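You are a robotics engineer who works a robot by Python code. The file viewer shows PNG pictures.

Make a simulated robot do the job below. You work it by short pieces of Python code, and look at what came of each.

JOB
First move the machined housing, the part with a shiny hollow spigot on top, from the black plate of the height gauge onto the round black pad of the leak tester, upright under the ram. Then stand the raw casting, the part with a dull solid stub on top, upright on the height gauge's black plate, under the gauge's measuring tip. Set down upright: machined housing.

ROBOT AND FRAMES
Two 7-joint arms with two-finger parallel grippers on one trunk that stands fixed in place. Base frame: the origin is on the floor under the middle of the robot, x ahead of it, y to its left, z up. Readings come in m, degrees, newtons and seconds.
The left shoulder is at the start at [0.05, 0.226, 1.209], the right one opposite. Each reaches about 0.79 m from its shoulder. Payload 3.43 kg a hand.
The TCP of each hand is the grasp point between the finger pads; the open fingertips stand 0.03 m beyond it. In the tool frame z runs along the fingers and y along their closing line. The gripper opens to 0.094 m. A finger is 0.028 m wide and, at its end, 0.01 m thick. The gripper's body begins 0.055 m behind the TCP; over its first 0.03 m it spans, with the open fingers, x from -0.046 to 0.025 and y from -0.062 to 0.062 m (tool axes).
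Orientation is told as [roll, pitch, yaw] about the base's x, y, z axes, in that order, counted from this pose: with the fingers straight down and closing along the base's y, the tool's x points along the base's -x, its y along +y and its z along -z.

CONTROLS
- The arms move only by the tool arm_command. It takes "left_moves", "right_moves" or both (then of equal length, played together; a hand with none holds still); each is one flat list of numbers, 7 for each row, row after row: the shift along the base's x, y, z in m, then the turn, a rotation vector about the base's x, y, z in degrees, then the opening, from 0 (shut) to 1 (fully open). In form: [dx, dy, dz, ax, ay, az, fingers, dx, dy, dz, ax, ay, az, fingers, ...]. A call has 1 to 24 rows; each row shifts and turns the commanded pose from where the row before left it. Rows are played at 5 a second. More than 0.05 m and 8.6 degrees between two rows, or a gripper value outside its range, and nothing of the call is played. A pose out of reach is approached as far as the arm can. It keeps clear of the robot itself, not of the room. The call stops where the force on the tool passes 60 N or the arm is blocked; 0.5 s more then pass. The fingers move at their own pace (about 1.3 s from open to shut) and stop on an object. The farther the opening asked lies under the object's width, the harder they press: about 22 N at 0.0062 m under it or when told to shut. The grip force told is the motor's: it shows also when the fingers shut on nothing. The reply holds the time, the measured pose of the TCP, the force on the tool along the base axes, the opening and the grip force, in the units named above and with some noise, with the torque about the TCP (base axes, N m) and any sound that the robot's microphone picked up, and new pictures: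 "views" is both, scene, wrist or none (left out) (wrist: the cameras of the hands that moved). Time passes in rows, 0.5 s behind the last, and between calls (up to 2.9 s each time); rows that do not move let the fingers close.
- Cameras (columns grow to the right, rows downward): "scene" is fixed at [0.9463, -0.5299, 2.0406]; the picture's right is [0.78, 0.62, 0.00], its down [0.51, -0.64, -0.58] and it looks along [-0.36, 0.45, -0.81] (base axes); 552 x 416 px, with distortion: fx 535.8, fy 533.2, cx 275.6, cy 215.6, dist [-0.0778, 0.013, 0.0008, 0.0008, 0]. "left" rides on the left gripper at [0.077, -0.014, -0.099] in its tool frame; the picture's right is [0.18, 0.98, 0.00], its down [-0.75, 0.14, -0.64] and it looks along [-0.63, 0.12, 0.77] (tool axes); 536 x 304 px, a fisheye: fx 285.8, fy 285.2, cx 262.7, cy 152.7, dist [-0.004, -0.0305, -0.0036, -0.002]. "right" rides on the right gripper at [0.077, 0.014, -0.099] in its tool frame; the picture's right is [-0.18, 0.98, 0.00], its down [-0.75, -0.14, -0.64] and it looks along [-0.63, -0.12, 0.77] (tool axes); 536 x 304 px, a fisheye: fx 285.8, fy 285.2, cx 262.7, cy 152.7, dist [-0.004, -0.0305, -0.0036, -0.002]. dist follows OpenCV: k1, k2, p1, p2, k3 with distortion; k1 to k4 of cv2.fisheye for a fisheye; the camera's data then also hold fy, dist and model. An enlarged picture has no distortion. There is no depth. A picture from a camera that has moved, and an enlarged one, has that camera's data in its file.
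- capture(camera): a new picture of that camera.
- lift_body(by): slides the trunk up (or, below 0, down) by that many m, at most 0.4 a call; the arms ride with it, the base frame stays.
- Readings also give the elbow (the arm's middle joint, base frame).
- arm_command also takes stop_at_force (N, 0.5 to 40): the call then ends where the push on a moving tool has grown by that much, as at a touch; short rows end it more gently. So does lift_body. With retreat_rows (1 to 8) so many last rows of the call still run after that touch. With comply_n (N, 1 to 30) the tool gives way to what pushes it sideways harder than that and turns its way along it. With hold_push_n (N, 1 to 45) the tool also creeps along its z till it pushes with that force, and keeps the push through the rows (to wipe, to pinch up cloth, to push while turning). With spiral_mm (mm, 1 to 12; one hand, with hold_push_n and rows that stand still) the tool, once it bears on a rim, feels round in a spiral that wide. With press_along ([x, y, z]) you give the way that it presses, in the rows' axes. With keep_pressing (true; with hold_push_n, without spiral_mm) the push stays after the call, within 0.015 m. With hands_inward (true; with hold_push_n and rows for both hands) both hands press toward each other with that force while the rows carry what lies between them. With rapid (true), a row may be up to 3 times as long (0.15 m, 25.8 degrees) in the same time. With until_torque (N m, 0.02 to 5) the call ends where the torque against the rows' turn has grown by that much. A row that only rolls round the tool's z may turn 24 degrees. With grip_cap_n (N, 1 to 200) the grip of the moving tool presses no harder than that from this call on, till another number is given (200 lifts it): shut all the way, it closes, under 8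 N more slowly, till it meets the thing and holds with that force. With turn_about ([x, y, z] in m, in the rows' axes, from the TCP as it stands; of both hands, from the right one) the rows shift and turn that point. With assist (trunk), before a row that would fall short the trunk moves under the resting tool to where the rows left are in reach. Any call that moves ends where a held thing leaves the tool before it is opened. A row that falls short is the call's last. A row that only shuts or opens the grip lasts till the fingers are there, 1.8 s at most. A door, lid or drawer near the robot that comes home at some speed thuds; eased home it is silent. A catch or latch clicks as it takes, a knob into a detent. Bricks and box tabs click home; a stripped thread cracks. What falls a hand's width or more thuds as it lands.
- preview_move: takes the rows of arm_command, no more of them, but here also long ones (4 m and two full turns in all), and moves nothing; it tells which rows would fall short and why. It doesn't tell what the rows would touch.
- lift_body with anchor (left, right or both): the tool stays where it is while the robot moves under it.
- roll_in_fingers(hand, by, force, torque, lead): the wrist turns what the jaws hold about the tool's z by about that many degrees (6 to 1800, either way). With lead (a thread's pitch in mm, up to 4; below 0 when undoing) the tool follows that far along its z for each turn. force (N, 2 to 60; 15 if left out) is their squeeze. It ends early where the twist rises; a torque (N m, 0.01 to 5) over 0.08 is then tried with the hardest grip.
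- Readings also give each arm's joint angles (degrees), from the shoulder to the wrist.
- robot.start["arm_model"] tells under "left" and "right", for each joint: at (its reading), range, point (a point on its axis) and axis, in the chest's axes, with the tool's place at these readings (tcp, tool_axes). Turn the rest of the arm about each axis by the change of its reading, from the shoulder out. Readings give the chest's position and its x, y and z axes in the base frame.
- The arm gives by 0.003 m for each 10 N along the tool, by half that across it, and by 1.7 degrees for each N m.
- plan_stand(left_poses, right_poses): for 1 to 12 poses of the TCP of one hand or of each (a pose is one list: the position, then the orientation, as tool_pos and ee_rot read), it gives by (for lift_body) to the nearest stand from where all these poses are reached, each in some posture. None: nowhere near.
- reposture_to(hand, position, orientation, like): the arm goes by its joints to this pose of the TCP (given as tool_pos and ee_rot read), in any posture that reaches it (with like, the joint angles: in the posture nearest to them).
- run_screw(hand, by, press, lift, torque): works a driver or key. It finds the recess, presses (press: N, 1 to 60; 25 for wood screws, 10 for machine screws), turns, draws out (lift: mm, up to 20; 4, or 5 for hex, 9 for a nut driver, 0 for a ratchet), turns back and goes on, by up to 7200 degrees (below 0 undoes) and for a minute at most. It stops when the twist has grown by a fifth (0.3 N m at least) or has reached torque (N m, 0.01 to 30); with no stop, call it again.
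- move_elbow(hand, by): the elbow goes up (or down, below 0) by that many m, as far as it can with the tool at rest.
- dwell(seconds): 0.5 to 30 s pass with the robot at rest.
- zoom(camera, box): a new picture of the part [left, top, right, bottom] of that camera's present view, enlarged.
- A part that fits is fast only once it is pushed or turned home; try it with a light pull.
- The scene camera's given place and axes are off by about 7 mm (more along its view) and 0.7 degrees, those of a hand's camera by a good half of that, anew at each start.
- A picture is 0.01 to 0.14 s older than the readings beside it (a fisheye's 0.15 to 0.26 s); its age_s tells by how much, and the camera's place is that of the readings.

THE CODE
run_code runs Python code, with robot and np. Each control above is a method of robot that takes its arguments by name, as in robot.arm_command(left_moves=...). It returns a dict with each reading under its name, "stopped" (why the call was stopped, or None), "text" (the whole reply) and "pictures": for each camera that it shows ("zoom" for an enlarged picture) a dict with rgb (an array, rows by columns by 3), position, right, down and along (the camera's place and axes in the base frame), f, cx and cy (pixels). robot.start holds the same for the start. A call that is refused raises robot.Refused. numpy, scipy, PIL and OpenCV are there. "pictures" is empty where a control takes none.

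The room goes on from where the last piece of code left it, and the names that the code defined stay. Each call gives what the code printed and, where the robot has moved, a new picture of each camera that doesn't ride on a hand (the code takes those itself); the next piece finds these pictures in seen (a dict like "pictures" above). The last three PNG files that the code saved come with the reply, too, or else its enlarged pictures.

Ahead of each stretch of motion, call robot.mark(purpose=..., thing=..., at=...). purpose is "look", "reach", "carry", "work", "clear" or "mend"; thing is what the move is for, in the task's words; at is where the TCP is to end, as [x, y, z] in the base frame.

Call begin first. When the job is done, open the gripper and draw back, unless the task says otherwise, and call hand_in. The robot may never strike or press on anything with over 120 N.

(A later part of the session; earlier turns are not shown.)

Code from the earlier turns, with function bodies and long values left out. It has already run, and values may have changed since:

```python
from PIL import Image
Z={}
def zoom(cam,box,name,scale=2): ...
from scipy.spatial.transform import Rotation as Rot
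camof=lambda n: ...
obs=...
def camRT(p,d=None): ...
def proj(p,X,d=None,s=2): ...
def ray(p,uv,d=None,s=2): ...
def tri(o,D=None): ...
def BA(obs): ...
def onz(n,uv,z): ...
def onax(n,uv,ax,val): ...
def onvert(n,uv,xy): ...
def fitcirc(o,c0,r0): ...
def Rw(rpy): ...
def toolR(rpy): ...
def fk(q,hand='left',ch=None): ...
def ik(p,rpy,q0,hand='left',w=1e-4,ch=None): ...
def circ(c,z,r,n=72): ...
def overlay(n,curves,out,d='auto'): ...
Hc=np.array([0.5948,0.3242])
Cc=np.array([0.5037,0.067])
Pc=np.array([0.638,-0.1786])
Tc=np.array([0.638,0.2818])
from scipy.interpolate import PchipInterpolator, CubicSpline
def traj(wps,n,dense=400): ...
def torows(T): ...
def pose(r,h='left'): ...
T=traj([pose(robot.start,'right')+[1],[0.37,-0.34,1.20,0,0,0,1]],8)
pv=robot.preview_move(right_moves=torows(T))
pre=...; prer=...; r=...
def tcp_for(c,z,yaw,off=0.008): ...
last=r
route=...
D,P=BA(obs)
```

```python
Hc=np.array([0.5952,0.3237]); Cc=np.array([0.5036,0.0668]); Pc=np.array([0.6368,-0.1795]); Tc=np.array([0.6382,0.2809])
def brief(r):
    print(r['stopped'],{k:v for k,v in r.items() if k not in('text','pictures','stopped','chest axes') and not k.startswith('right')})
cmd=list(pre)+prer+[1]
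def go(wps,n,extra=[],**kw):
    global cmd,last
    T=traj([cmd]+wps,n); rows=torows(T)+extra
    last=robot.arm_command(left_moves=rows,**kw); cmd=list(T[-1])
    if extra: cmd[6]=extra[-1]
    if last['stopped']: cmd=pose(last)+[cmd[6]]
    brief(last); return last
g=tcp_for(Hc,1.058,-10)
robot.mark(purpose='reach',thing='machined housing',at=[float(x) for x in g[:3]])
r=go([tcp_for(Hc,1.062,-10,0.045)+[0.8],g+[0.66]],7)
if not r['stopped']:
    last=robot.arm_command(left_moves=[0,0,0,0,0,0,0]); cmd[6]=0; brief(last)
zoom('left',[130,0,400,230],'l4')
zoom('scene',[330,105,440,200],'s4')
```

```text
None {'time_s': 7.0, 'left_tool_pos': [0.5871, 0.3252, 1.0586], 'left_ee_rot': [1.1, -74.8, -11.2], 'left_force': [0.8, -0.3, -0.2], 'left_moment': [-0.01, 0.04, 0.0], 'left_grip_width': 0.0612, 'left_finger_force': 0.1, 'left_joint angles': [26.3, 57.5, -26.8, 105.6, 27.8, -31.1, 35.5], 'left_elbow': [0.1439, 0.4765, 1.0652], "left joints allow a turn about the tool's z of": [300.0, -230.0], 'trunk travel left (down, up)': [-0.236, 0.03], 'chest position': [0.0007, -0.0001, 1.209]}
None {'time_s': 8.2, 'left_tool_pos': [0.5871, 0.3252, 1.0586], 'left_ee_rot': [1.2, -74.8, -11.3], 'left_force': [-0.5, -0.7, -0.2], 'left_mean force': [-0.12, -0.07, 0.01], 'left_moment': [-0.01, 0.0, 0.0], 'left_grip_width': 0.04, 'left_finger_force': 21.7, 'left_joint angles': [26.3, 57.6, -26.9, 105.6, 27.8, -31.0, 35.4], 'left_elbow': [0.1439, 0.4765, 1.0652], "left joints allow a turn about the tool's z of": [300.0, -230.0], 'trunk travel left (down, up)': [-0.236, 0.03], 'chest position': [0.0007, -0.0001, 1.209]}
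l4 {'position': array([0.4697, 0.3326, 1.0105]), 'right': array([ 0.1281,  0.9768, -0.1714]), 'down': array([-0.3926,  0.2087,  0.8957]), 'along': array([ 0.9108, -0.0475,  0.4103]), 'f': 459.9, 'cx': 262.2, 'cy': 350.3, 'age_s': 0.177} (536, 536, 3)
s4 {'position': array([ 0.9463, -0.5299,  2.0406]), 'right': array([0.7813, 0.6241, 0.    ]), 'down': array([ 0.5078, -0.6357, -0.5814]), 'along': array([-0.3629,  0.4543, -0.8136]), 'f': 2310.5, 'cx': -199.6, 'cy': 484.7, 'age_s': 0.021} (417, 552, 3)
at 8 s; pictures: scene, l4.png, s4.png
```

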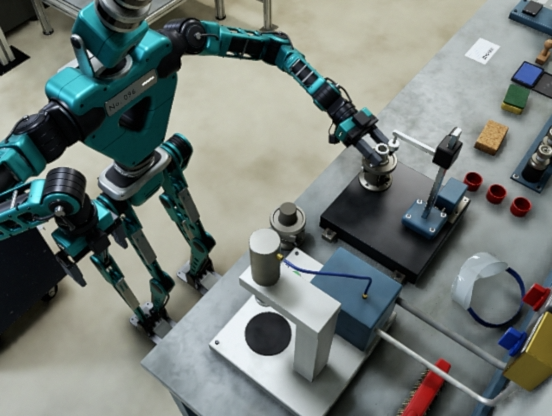

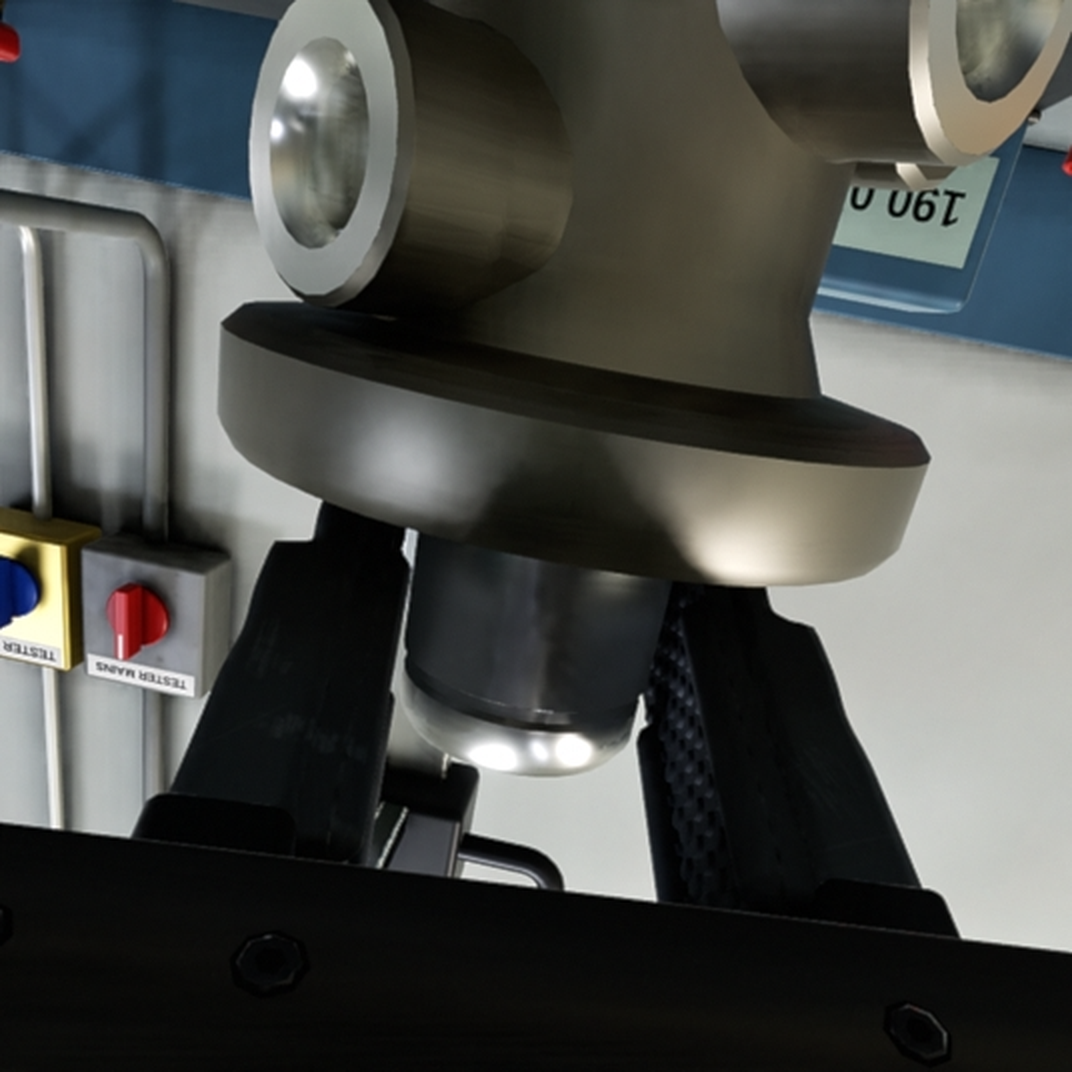

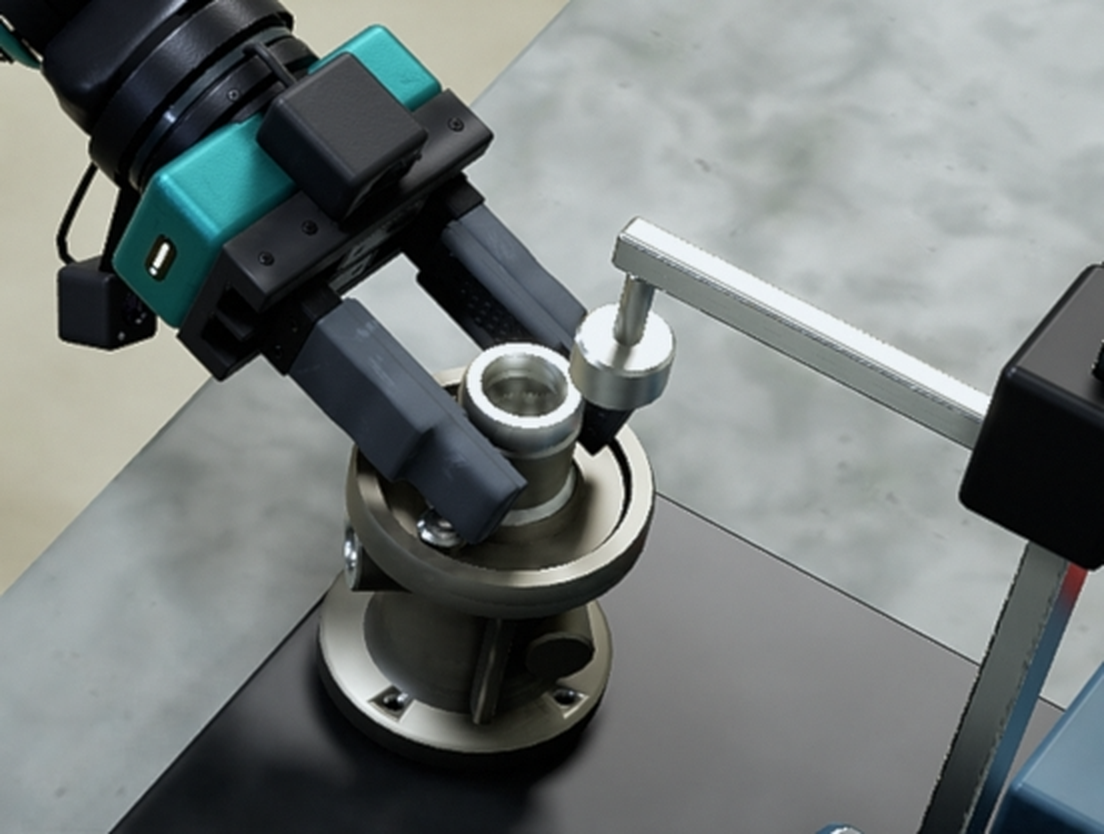

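```python
gH=pose(last)
place=tcp_for(Pc,1.044,-25)
robot.mark(purpose='carry',thing='machined housing',at=[float(x) for x in place[:3]])
r=go([[g[0]-0.001,g[1],1.070,0,-75,-10,0],[g[0]-0.008,g[1]-0.004,1.092,0,-75,-10,0]],5)
zoom('left',[130,0,400,230],'l5')
zoom('scene',[330,105,440,200],'s5')
```

```text
None {'time_s': 9.4, 'left_tool_pos': [0.5798, 0.3226, 1.0912], 'left_ee_rot': [-0.3, -75.0, -9.8], 'left_force': [-0.4, 0.0, -7.2], 'left_moment': [-0.02, 0.04, 0.0], 'left_grip_width': 0.04, 'left_finger_force': 22.2, 'left_joint angles': [28.6, 60.0, -25.8, 109.8, 31.0, -35.7, 36.2], 'left_elbow': [0.1386, 0.4845, 1.0747], "left joints allow a turn about the tool's z of": [290.0, -220.0], 'trunk travel left (down, up)': [-0.236, 0.03], 'chest position': [0.0, 0.0002, 1.2093]}
l5 {'position': array([0.4607, 0.3288, 1.0427]), 'right': array([ 0.1235,  0.976 , -0.1794]), 'down': array([-0.3911,  0.214 ,  0.8951]), 'along': array([ 0.912 , -0.0404,  0.4082]), 'f': 459.9, 'cx': 262.2, 'cy': 350.3, 'age_s': 0.2} (536, 536, 3)
s5 {'position': array([ 0.9463, -0.5299,  2.0406]), 'right': array([0.7813, 0.6241, 0.    ]), 'down': array([ 0.5078, -0.6357, -0.5814]), 'along': array([-0.3629,  0.4543, -0.8136]), 'f': 2310.5, 'cx': -199.6, 'cy': 484.7, 'age_s': 0.044} (417, 552, 3)
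at 9 s; pictures: scene, l5.png, s5.png
```

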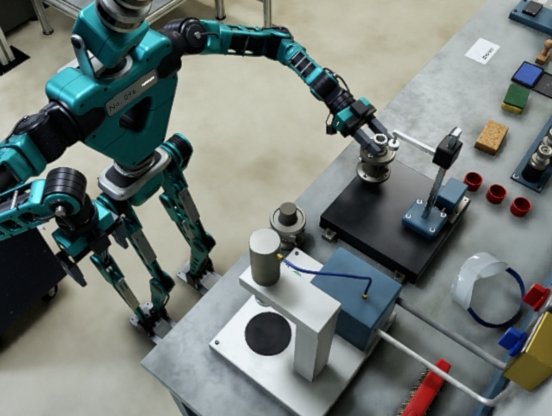

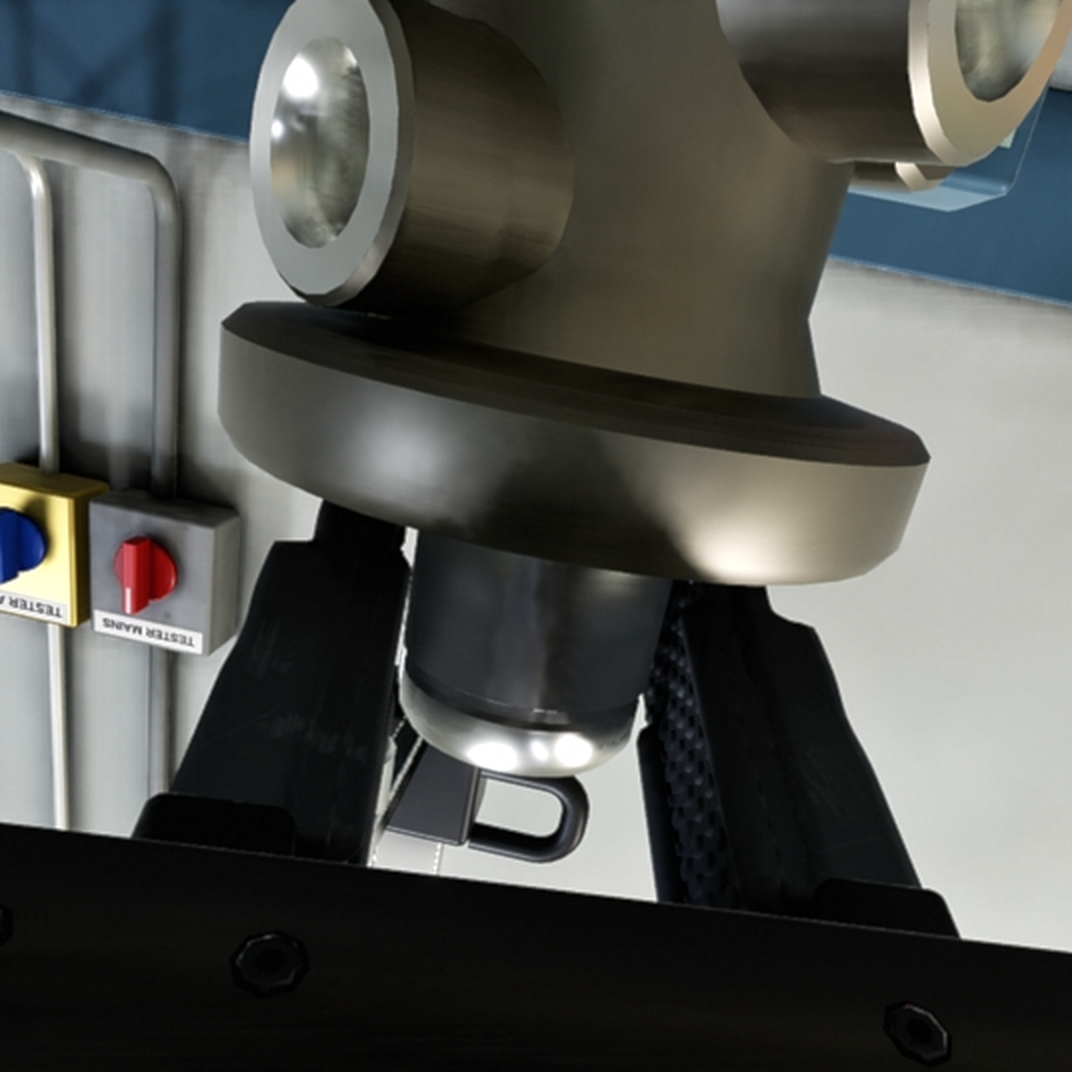

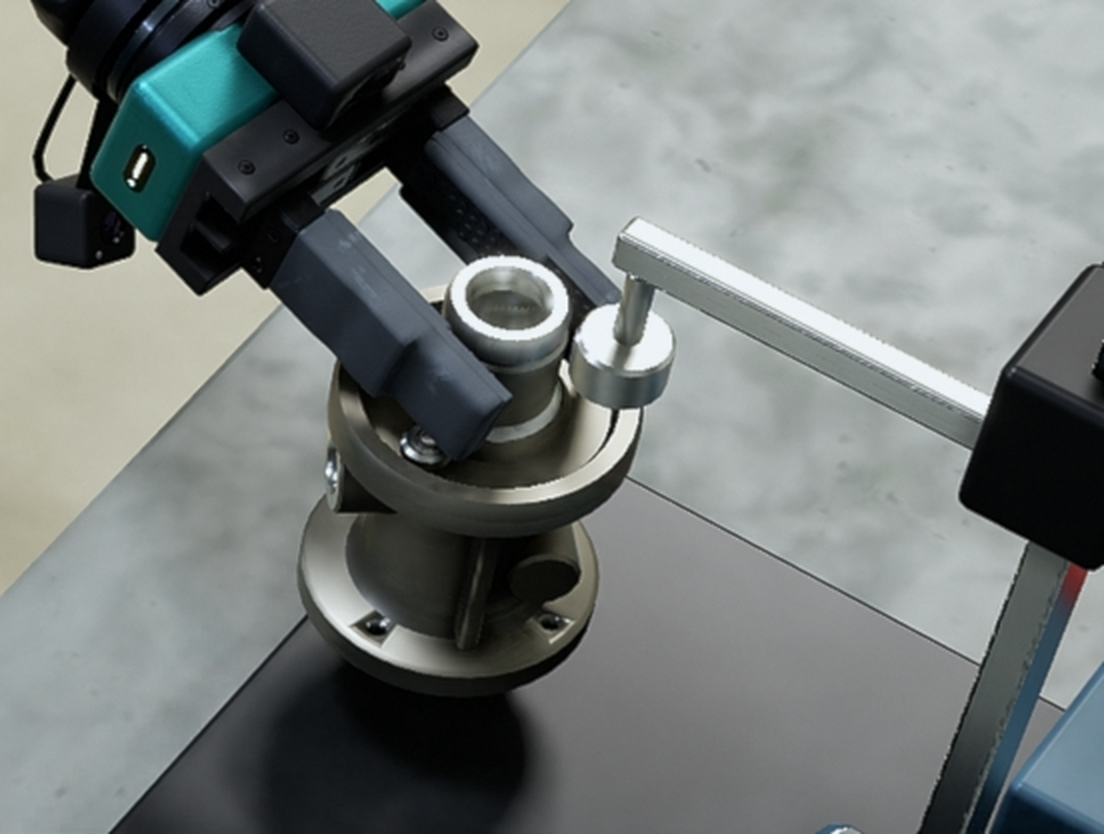

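```python
def boxpts(lo,hi,n=6): return np.array(np.meshgrid(*[np.linspace(a,b,n) for a,b in zip(lo,hi)])).reshape(3,-1).T
def handpts(w):
    return np.vstack([boxpts([-.046,-.062,-.1],[.025,.062,-.055],8),boxpts([-.04,-.04,-.23],[.04,.04,-.1]),boxpts([.06,-.035,-.13],[.108,.005,-.085]),
      boxpts([-.014,w/2,-.055],[.014,w/2+.016,.03]),boxpts([-.014,-w/2-.016,-.055],[.014,-w/2,.03])])
def partpts(c,z0): return np.vstack([circ(c,z0+h,.046,24) for h in np.linspace(0,.086,6)]+[circ(c,z0+h,.021,16) for h in(.1,.123)])
def sdbox(X,lo,hi):
    q=np.maximum(np.array(lo)-X,X-np.array(hi)); return np.linalg.norm(np.maximum(q,0),axis=1)+np.minimum(q.max(1),0)
def sdcyl(X,c,r,z0,z1):
    q=np.c_[np.linalg.norm(X[:,:2]-c,axis=1)-r,np.maximum(z0-X[:,2],X[:,2]-z1)]; return np.linalg.norm(np.maximum(q,0),axis=1)+np.minimum(q.max(1),0)
def sdpart(c,z0): return lambda X:np.minimum(sdcyl(X,c,.045,z0,z0+.086),sdcyl(X,c,.021,z0,z0+.123))
OB=dict(table=lambda X:sdbox(X,[.447,-.4,.85],[1.2,1.2,.9]),plate=lambda X:sdbox(X,[.548,.142,.9],[.826,.42,.947]),
 tip=lambda X:sdbox(X,[.624,.267,1.138],[.78,.295,1.2]),gbase=lambda X:sdbox(X,[.715,.24,.947],[.82,.41,1.0]),
 tbase=lambda X:sdbox(X,[.548,-.278,.9],[.84,.04,.93]),box=lambda X:sdbox(X,[.67,-.087,.93],[.83,.035,1.056]),
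 ram=lambda X:sdcyl(X,Pc,.026,1.11,1.17),beam=lambda X:sdbox(X,[.604,-.216,1.165],[.78,-.144,1.31]),button=lambda X:sdcyl(X,np.array([.597,-.03]),.016,.93,.943),
 casting=sdpart(Cc,.8995))
def clear(T,held=None,w=None):
    out={k:9 for k in OB}
    for t in T:
        R=toolR(t[3:6]); X=handpts(w if w else t[6]*.094)
        if held is not None: X=np.vstack([X,held])
        X=X@R.T+t[:3]
        for k,f in OB.items(): out[k]=min(out[k],round(float(f(X).min()),3))
    return out
heldH=(partpts(Hc,.947)-np.array(gH[:3]))@toolR(gH[3:])
wps=[[0.580,0.22,1.118,0,-75,-13,0],[0.596,0.06,1.128,0,-75,-18,0],[0.598,-0.07,1.092,0,-75,-22,0],[0.612,-0.145,1.068,0,-75,-24,0],tcp_for(Pc,1.055,-25)+[0]]
T=traj([cmd]+wps,20); c=clear(traj([cmd]+wps,80),heldH,.04); print(c, np.linalg.norm(np.diff(T[:,:3],axis=0),axis=1).max())
pv=robot.preview_move(left_moves=torows(T))['text']; print(pv)
if min(v for k,v in c.items() if k!='tbase')>0.015 and pv.startswith('every'):
    r=go(wps,20)
    zoom('left',[130,0,400,230],'l6')
    zoom('scene',[215,265,325,365],'s6')
```

```text
{'table': 0.043, 'plate': 0.033, 'tip': 0.017, 'gbase': 0.081, 'tbase': 0.013, 'box': 0.017, 'ram': 0.024, 'beam': 0.049, 'button': 0.031, 'casting': 0.013} 0.032081500707032654
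every row is in reach
at 9 s; pictures: scene
```

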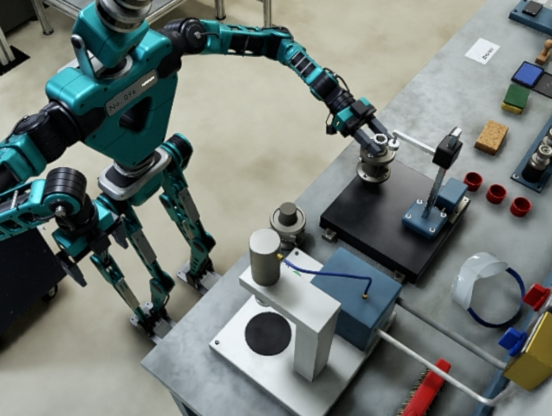

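```python
wps=[[0.574,0.22,1.120,0,-75,-13,0],[0.588,0.05,1.142,0,-75,-18,0],[0.592,-0.07,1.106,0,-75,-22,0],[0.610,-0.145,1.071,0,-75,-24,0],tcp_for(Pc,1.055,-25)+[0]]
T=traj([cmd]+wps,20); c=clear(traj([cmd]+wps,80),heldH,.04); print(c, np.linalg.norm(np.diff(T[:,:3],axis=0),axis=1).max())
pv=robot.preview_move(left_moves=torows(T))['text']; print(pv)
if min(v for k,v in c.items() if k!='tbase')>0.015 and pv.startswith('every'):
    r=go(wps,20)
    zoom('left',[130,0,400,230],'l6')
    zoom('scene',[215,265,325,365],'s6')
```

```text
{'table': 0.043, 'plate': 0.033, 'tip': 0.019, 'gbase': 0.081, 'tbase': 0.013, 'box': 0.022, 'ram': 0.017, 'beam': 0.048, 'button': 0.04, 'casting': 0.025} 0.032767418929193055
every row is in reach
None {'time_s': 14.4, 'left_tool_pos': [0.631, -0.1756, 1.056], 'left_ee_rot': [-0.7, -75.0, -24.4], 'left_force': [-0.3, 0.2, -6.6], 'left_moment': [0.04, 0.04, 0.0], 'left_grip_width': 0.0401, 'left_finger_force': 21.6, 'left_joint angles': [55.5, -13.2, -56.2, 61.3, -10.2, -42.6, 49.9], 'left_elbow': [0.2981, 0.1399, 1.0555], "left joints allow a turn about the tool's z of": [230.0, -30.0], 'trunk travel left (down, up)': [-0.236, 0.03], 'chest position': [0.0, -0.0003, 1.2097]}
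l6 {'position': array([ 0.5191, -0.1378,  1.0081]), 'right': array([ 0.3739,  0.9096, -0.181 ]), 'down': array([-0.3214,  0.3102,  0.8947]), 'along': array([ 0.87  , -0.2764,  0.4083]), 'f': 459.9, 'cx': 262.2, 'cy': 350.3, 'age_s': 0.182} (536, 536, 3)
s6 {'position': array([ 0.9463, -0.5299,  2.0406]), 'right': array([0.7813, 0.6241, 0.    ]), 'down': array([ 0.5078, -0.6357, -0.5814]), 'along': array([-0.3629,  0.4543, -0.8136]), 'f': 2203.4, 'cx': 299.3, 'cy': -204.4, 'age_s': 0.027} (417, 552, 3)
at 14 s; pictures: scene, l6.png, s6.png
```

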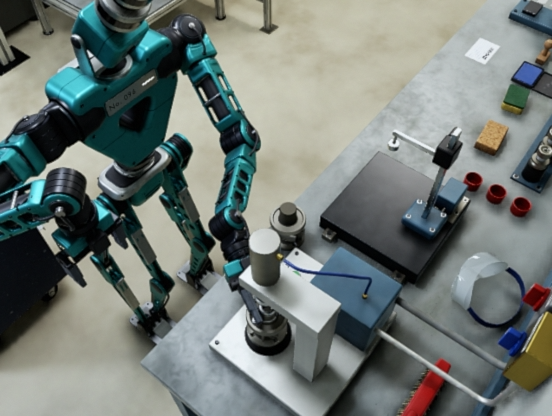

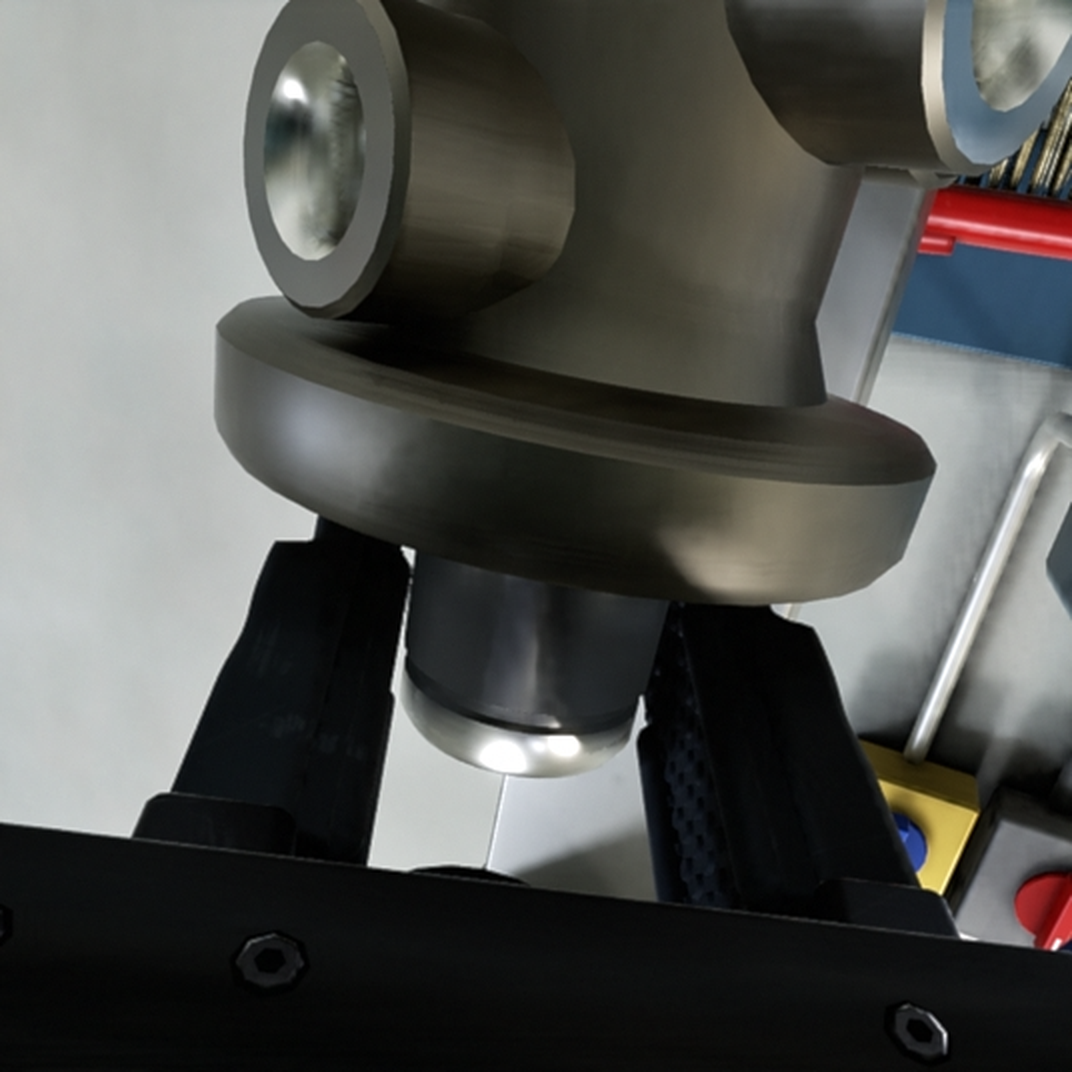

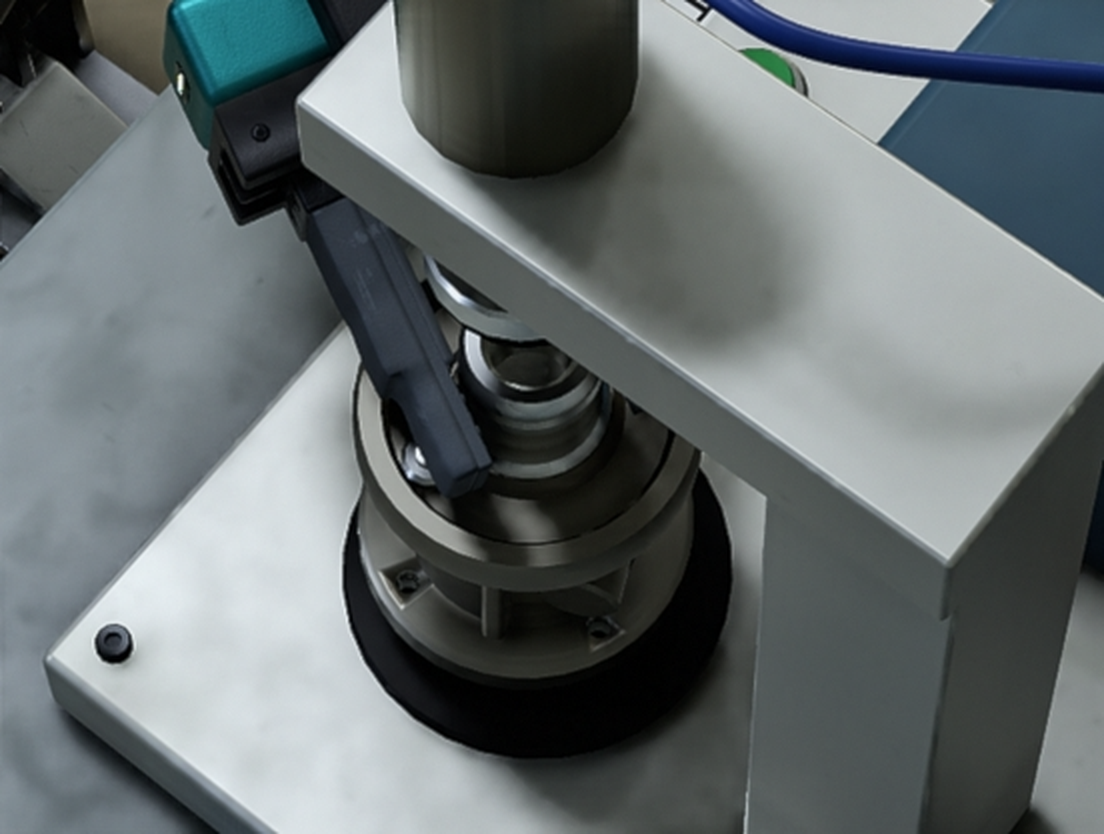

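```python
def held_curves(t,gp,c,z0,ang,piv_h=0.108):
    Rg=toolR(gp[3:6]); R=toolR(t[3:6]); piv=(np.r_[c,z0+piv_h]-gp[:3])@Rg
    Ry=Rot.from_rotvec([0,np.radians(ang),0]).as_matrix(); out=[]
    for h,rad in [(0,.0436),(.011,.0436),(.086,.0424),(.1233,.0157)]:
        X=(circ(c,z0+h,rad)-gp[:3])@Rg; X=(X-piv)@Ry.T+piv; out.append(X@R.T+t[:3])
    return out
t=np.array(pose(last)); gp=np.array(gH)
for a in [0,1,2,3]:
    cv=held_curves(t,gp,Hc,.947,a); uv=proj(Z['l6'],cv[2],D['left']); b=cv[0][:-1].mean(0); tp=cv[3][:-1].mean(0)
    print(a,uv[:,1].max(),b,np.degrees((tp-b)[:2]/.1233))
print(proj(Z['l4'],held_curves(gp,gp,Hc,.947,0)[2],D['left'])[:,1].max())
overlay('s6',held_curves(t,gp,Hc,.947,2.3)+[circ(Pc,.9335,.0514)],'o1.png')
overlay('l6',held_curves(t,gp,Hc,.947,2.3),'o2.png')
```

```text
0 582.3683381221854 [ 0.6384 -0.1802  0.9444] [0.0309 0.5329]
1 589.9689076437384 [ 0.6367 -0.1794  0.9444] [0.9366 0.1091]
2 598.0374106060437 [ 0.635  -0.1786  0.9445] [ 1.842  -0.3147]
3 606.1413455335688 [ 0.6333 -0.1778  0.9446] [ 2.747  -0.7383]
586.1486430791783
at 14 s; pictures: o1.png, o2.png
```

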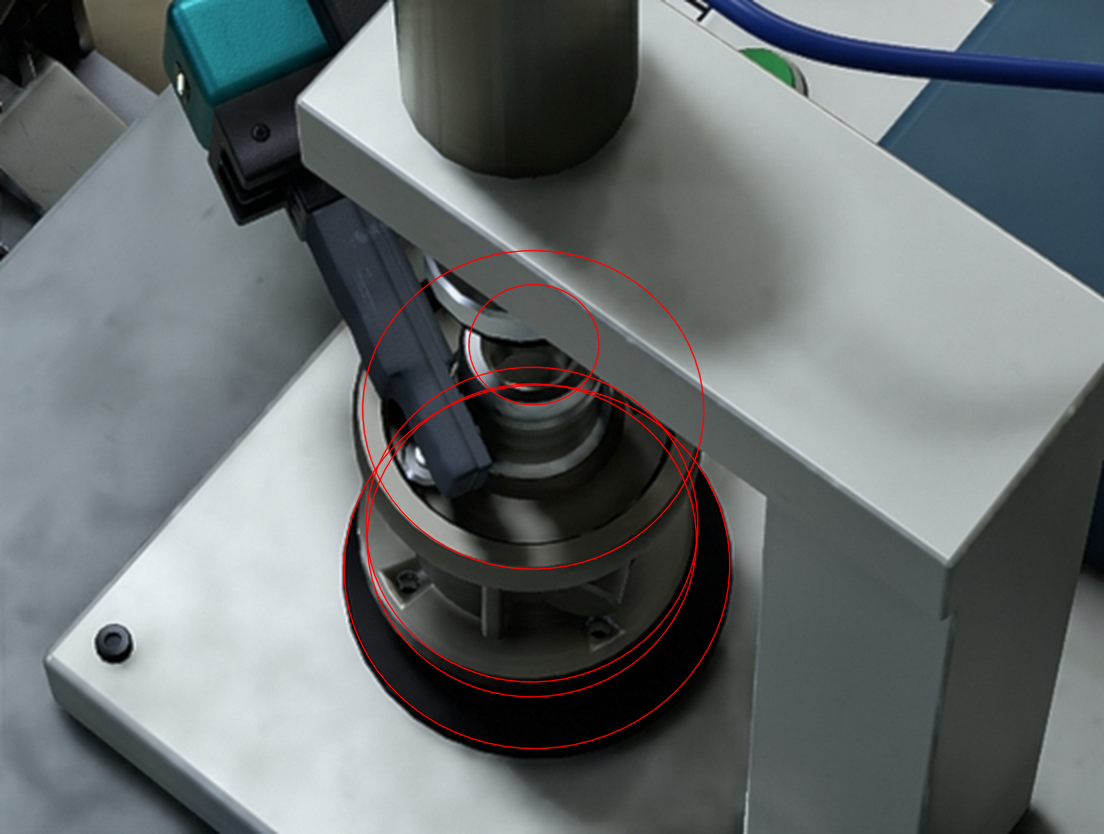

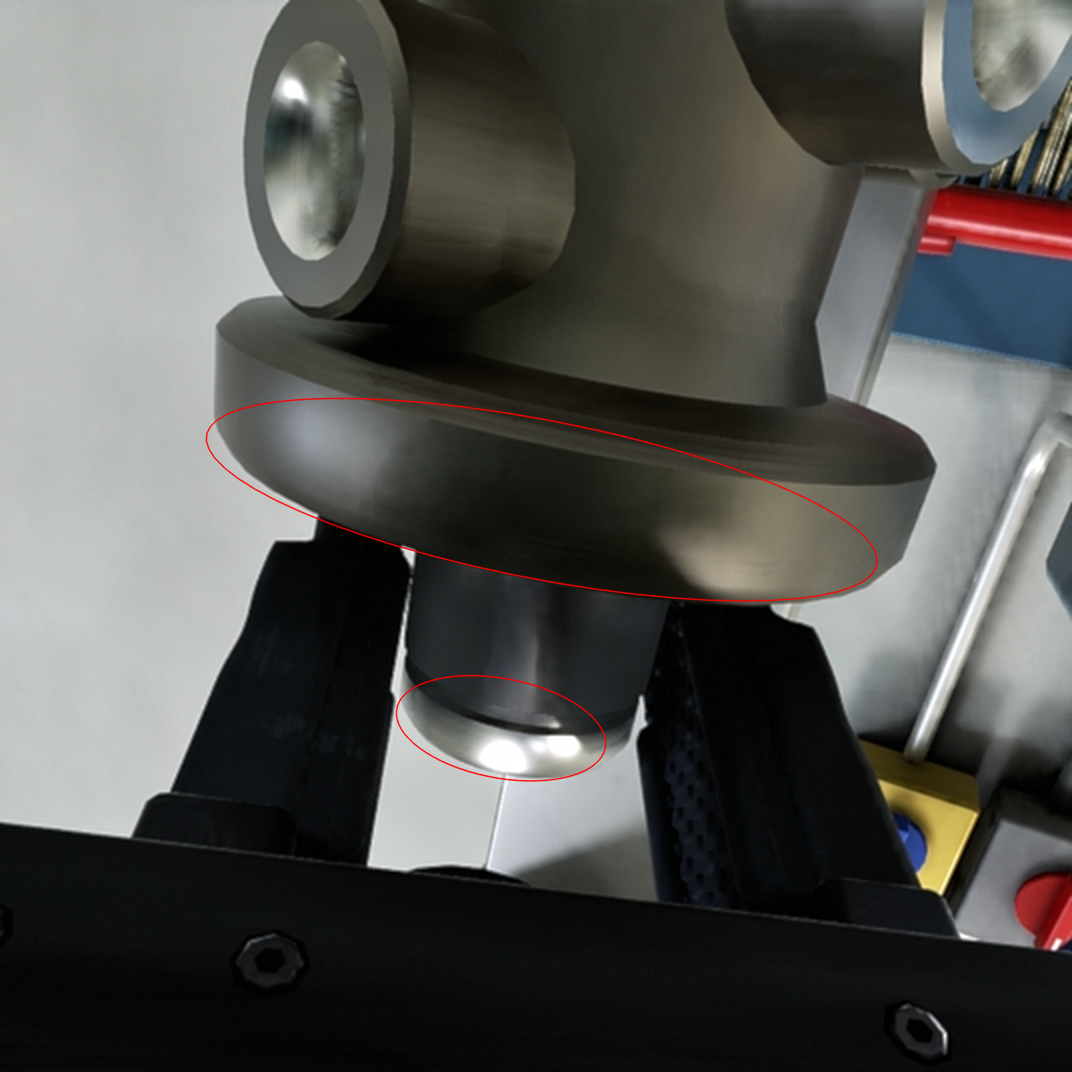

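```python
def lower(first,nfine,dz,force):
    global cmd,last
    a=np.array(cmd);b=np.array(first,float)
    T=[a+(b-a)*s for s in (0,.35,.7,1)]
    for i in range(nfine): T.append(T[-1]+np.array([0,0,-dz,0,0,0,0]))
    last=robot.arm_command(left_moves=torows(np.array(T)),stop_at_force=force); cmd=list(T[-1])
    if last['stopped']: cmd=pose(last)+[0]
    brief(last); return last
r=lower([cmd[0]-0.0005,cmd[1]+0.0003,1.047,0,-77.5,-25,0],9,0.001,5)
zoom('left',[130,0,400,230],'l7')
zoom('scene',[215,265,325,365],'s7')
overlay('s7',[circ(Pc,.933+.011,.0436),circ(Pc,.933+.086,.0424),circ(Pc,.933+.1233,.0157),circ(Pc,.9335,.0514)],'o1.png')
```

```text
stopped in row 10 (left hand): the force on the tool changed by as much as was asked; the commanded pose now lies on the row's line, as far along as the tool got {'time_s': 16.9, 'left_tool_pos': [0.6284, -0.1765, 1.045], 'left_ee_rot': [1.0, -77.4, -26.0], 'left_force': [-1.9, 0.0, -3.7], 'left_moment': [0.04, -0.02, 0.0], 'left_grip_width': 0.0401, 'left_finger_force': 21.4, 'left_joint angles': [53.2, -13.3, -56.3, 60.6, -16.4, -39.5, 53.4], 'left_elbow': [0.2918, 0.1397, 1.0427], "left joints allow a turn about the tool's z of": [230.0, -30.0], 'trunk travel left (down, up)': [-0.237, 0.03], 'chest position': [-0.0005, -0.0002, 1.2097], 'stopped in row 10 (left hand)': "the force on the tool changed by as much as was asked; the commanded pose now lies on the row's line, as far along as the tool got"}
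l7 {'position': array([ 0.5185, -0.1398,  0.992 ]), 'right': array([ 0.3806,  0.9078, -0.1764]), 'down': array([-0.3605,  0.3213,  0.8756]), 'along': array([ 0.8516, -0.2697,  0.4495]), 'f': 459.9, 'cx': 262.2, 'cy': 350.3, 'age_s': 0.177} (536, 536, 3)
s7 {'position': array([ 0.9463, -0.5299,  2.0406]), 'right': array([0.7813, 0.6241, 0.    ]), 'down': array([ 0.5078, -0.6357, -0.5814]), 'along': array([-0.3629,  0.4543, -0.8136]), 'f': 2203.4, 'cx': 299.3, 'cy': -204.4, 'age_s': 0.022} (417, 552, 3)
at 17 s; pictures: scene, l7.png, s7.png, o1.png
```

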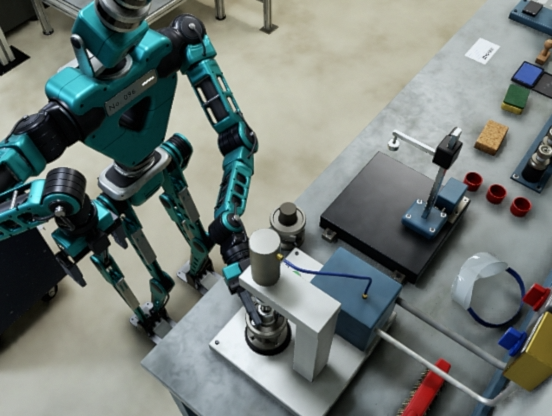

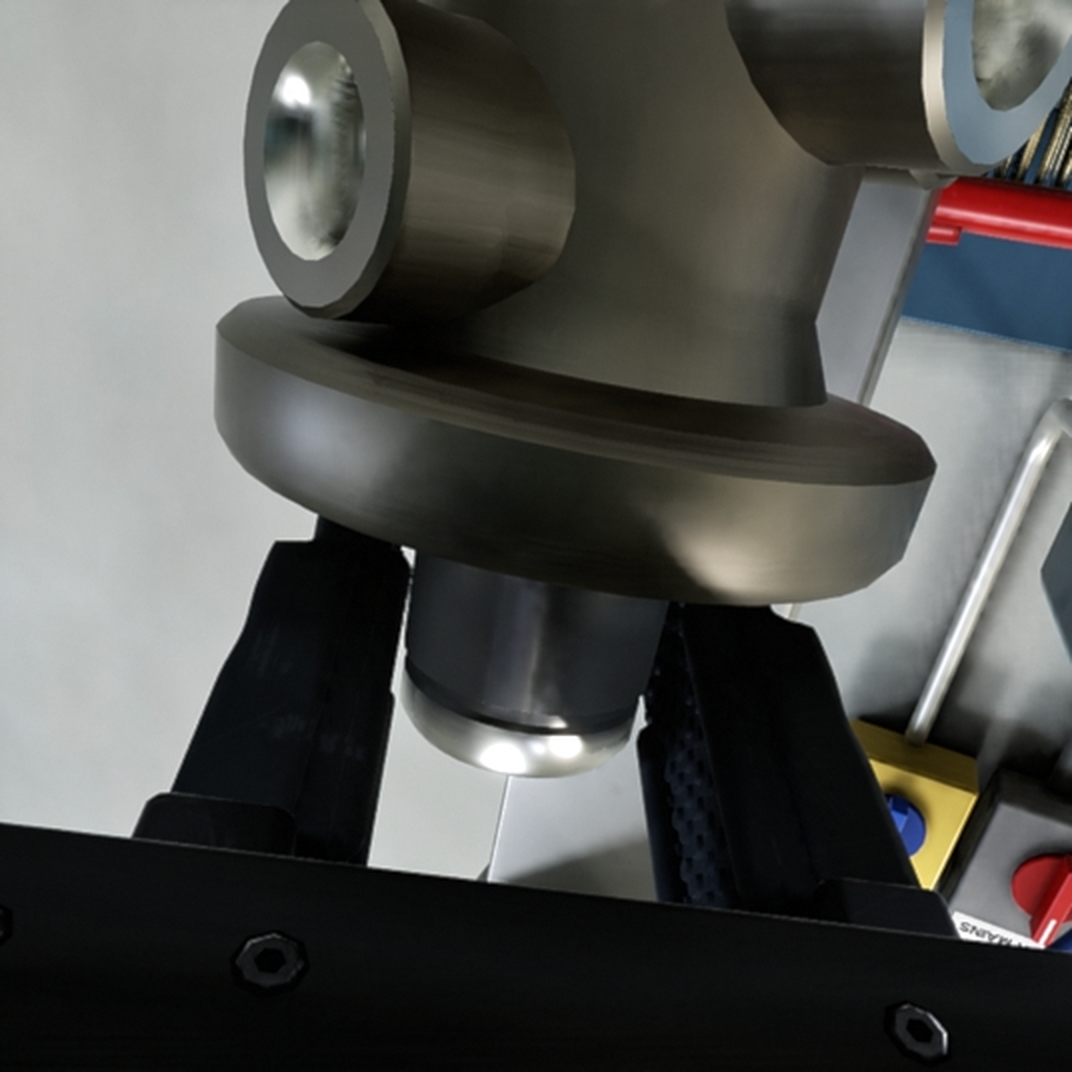

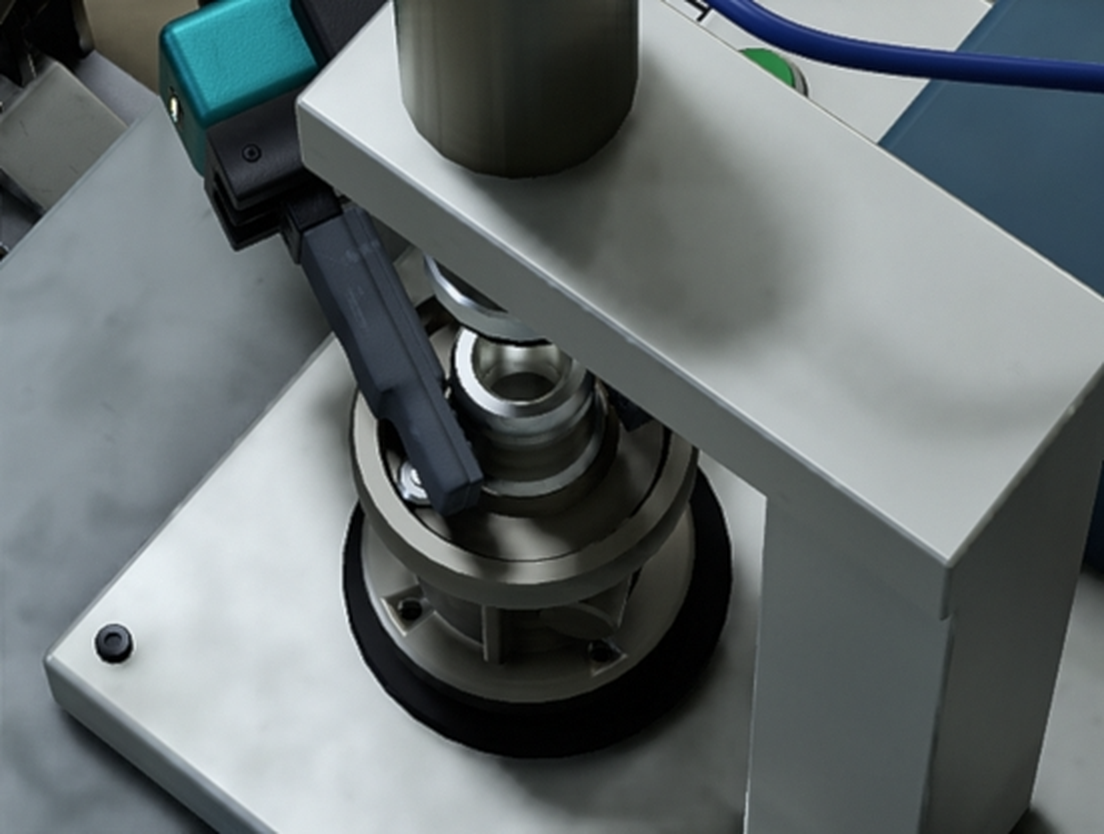

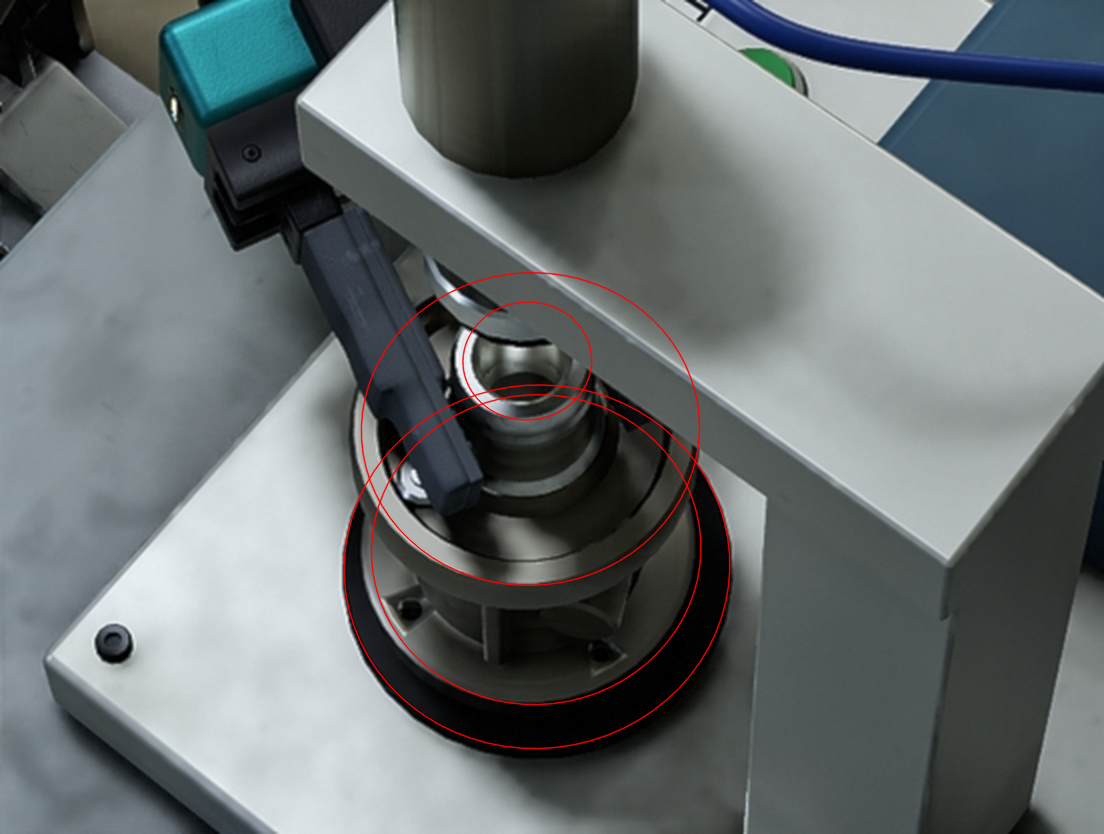

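```python
cmd=[0.6291,-0.1758,1.0447,0,-77.5,-25,0]
OB['housing']=sdpart(Pc,.933)
back=tcp_for(Pc,1.064,-25,0.085)+[0.75]
preC=tcp_for(Cc,1.028,-22,0.072)+[0.85]
wps=[back,[0.478,-0.04,1.072,0,-75,-24,0.85],[0.443,0.066,1.062,0,-75,-22,0.85],preC]
c0=list(cmd[:6])+[0.72]
T=traj([c0]+wps,16); c=clear(traj([c0]+wps,80)); print(c,np.linalg.norm(np.diff(T[:,:3],axis=0),axis=1).max())
print(clear(traj([c0]+wps,80)[16:]))
pv=robot.preview_move(left_moves=torows(T))['text']; print(pv)
if c['casting']>0.012 and c['housing']>0.002 and pv.startswith('every'):
    robot.mark(purpose='clear',thing='machined housing',at=[float(x) for x in back[:3]])
    Tb=traj([c0,back],5)
    last=robot.arm_command(left_moves=[0,0,0,0,0,0,0.72]+torows(Tb)); cmd=list(Tb[-1]); brief(last)
    zoom('left',[130,0,400,230],'l8')
    if not last['stopped']:
        robot.mark(purpose='reach',thing='raw casting',at=[float(x) for x in tcp_for(Cc,1.0105,-22)[:3]])
        print(clear(traj([cmd]+wps[1:],60)))
        r=go(wps[1:],12)
        zoom('left',[130,0,400,230],'l9')
        zoom('scene',[215,265,325,365],'s9')
```

```text
{'table': 0.058, 'plate': 0.09, 'tip': 0.215, 'gbase': 0.253, 'tbase': 0.031, 'box': 0.048, 'ram': 0.028, 'beam': 0.063, 'button': 0.1, 'casting': 0.021, 'housing': 0.006} 0.030048908678242704
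{'table': 0.076, 'plate': 0.09, 'tip': 0.215, 'gbase': 0.253, 'tbase': 0.077, 'box': 0.054, 'ram': 0.047, 'beam': 0.073, 'button': 0.11, 'casting': 0.021, 'housing': 0.019}
every row is in reach
None {'time_s': 19.5, 'left_tool_pos': [0.5608, -0.1443, 1.0636], 'left_ee_rot': [1.0, -75.0, -25.7], 'left_force': [-0.1, 0.4, 0.1], 'left_moment': [0.0, 0.01, -0.02], 'left_grip_width': 0.0708, 'left_finger_force': 0.1, 'left_joint angles': [46.1, -5.3, -57.2, 86.8, -12.2, -56.8, 47.0], 'left_elbow': [0.2755, 0.181, 1.0088], "left joints allow a turn about the tool's z of": [260.0, -70.0], 'trunk travel left (down, up)': [-0.237, 0.03], 'chest position': [0.0004, 0.0002, 1.2097]}
l8 {'position': array([ 0.4493, -0.1075,  1.0152]), 'right': array([ 0.3681,  0.9138, -0.1721]), 'down': array([-0.3287,  0.3011,  0.8952]), 'along': array([ 0.8698, -0.2729,  0.4111]), 'f': 459.9, 'cx': 262.2, 'cy': 350.3, 'age_s': 0.202} (536, 536, 3)
{'table': 0.082, 'plate': 0.09, 'tip': 0.215, 'gbase': 0.253, 'tbase': 0.1, 'box': 0.065, 'ram': 0.055, 'beam': 0.092, 'button': 0.11, 'casting': 0.021, 'housing': 0.034}
None {'time_s': 22.2, 'left_tool_pos': [0.4369, 0.0957, 1.0263], 'left_ee_rot': [0.6, -75.0, -22.8], 'left_force': [0.6, 0.4, -0.2], 'left_moment': [0.02, 0.0, 0.0], 'left_grip_width': 0.0811, 'left_finger_force': 0.1, 'left_joint angles': [18.8, 41.4, -47.1, 135.9, -9.4, -55.5, 51.8], 'left_elbow': [0.1385, 0.4162, 0.9889], "left joints allow a turn about the tool's z of": [300.0, -120.0], 'trunk travel left (down, up)': [-0.237, 0.03], 'chest position': [0.0004, 0.0002, 1.2099]}
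l9 {'position': array([0.3244, 0.128 , 0.9786]), 'right': array([ 0.3283,  0.9284, -0.1742]), 'down': array([-0.3416,  0.2887,  0.8945]), 'along': array([ 0.8807, -0.2341,  0.4119]), 'f': 459.9, 'cx': 262.2, 'cy': 350.3, 'age_s': 0.189} (536, 536, 3)
s9 {'position': array([ 0.9463, -0.5299,  2.0406]), 'right': array([0.7813, 0.6241, 0.    ]), 'down': array([ 0.5078, -0.6357, -0.5814]), 'along': array([-0.3629,  0.4543, -0.8136]), 'f': 2203.4, 'cx': 299.3, 'cy': -204.4, 'age_s': 0.034} (417, 552, 3)
at 22 s; pictures: scene, l8.png, l9.png, s9.png
```

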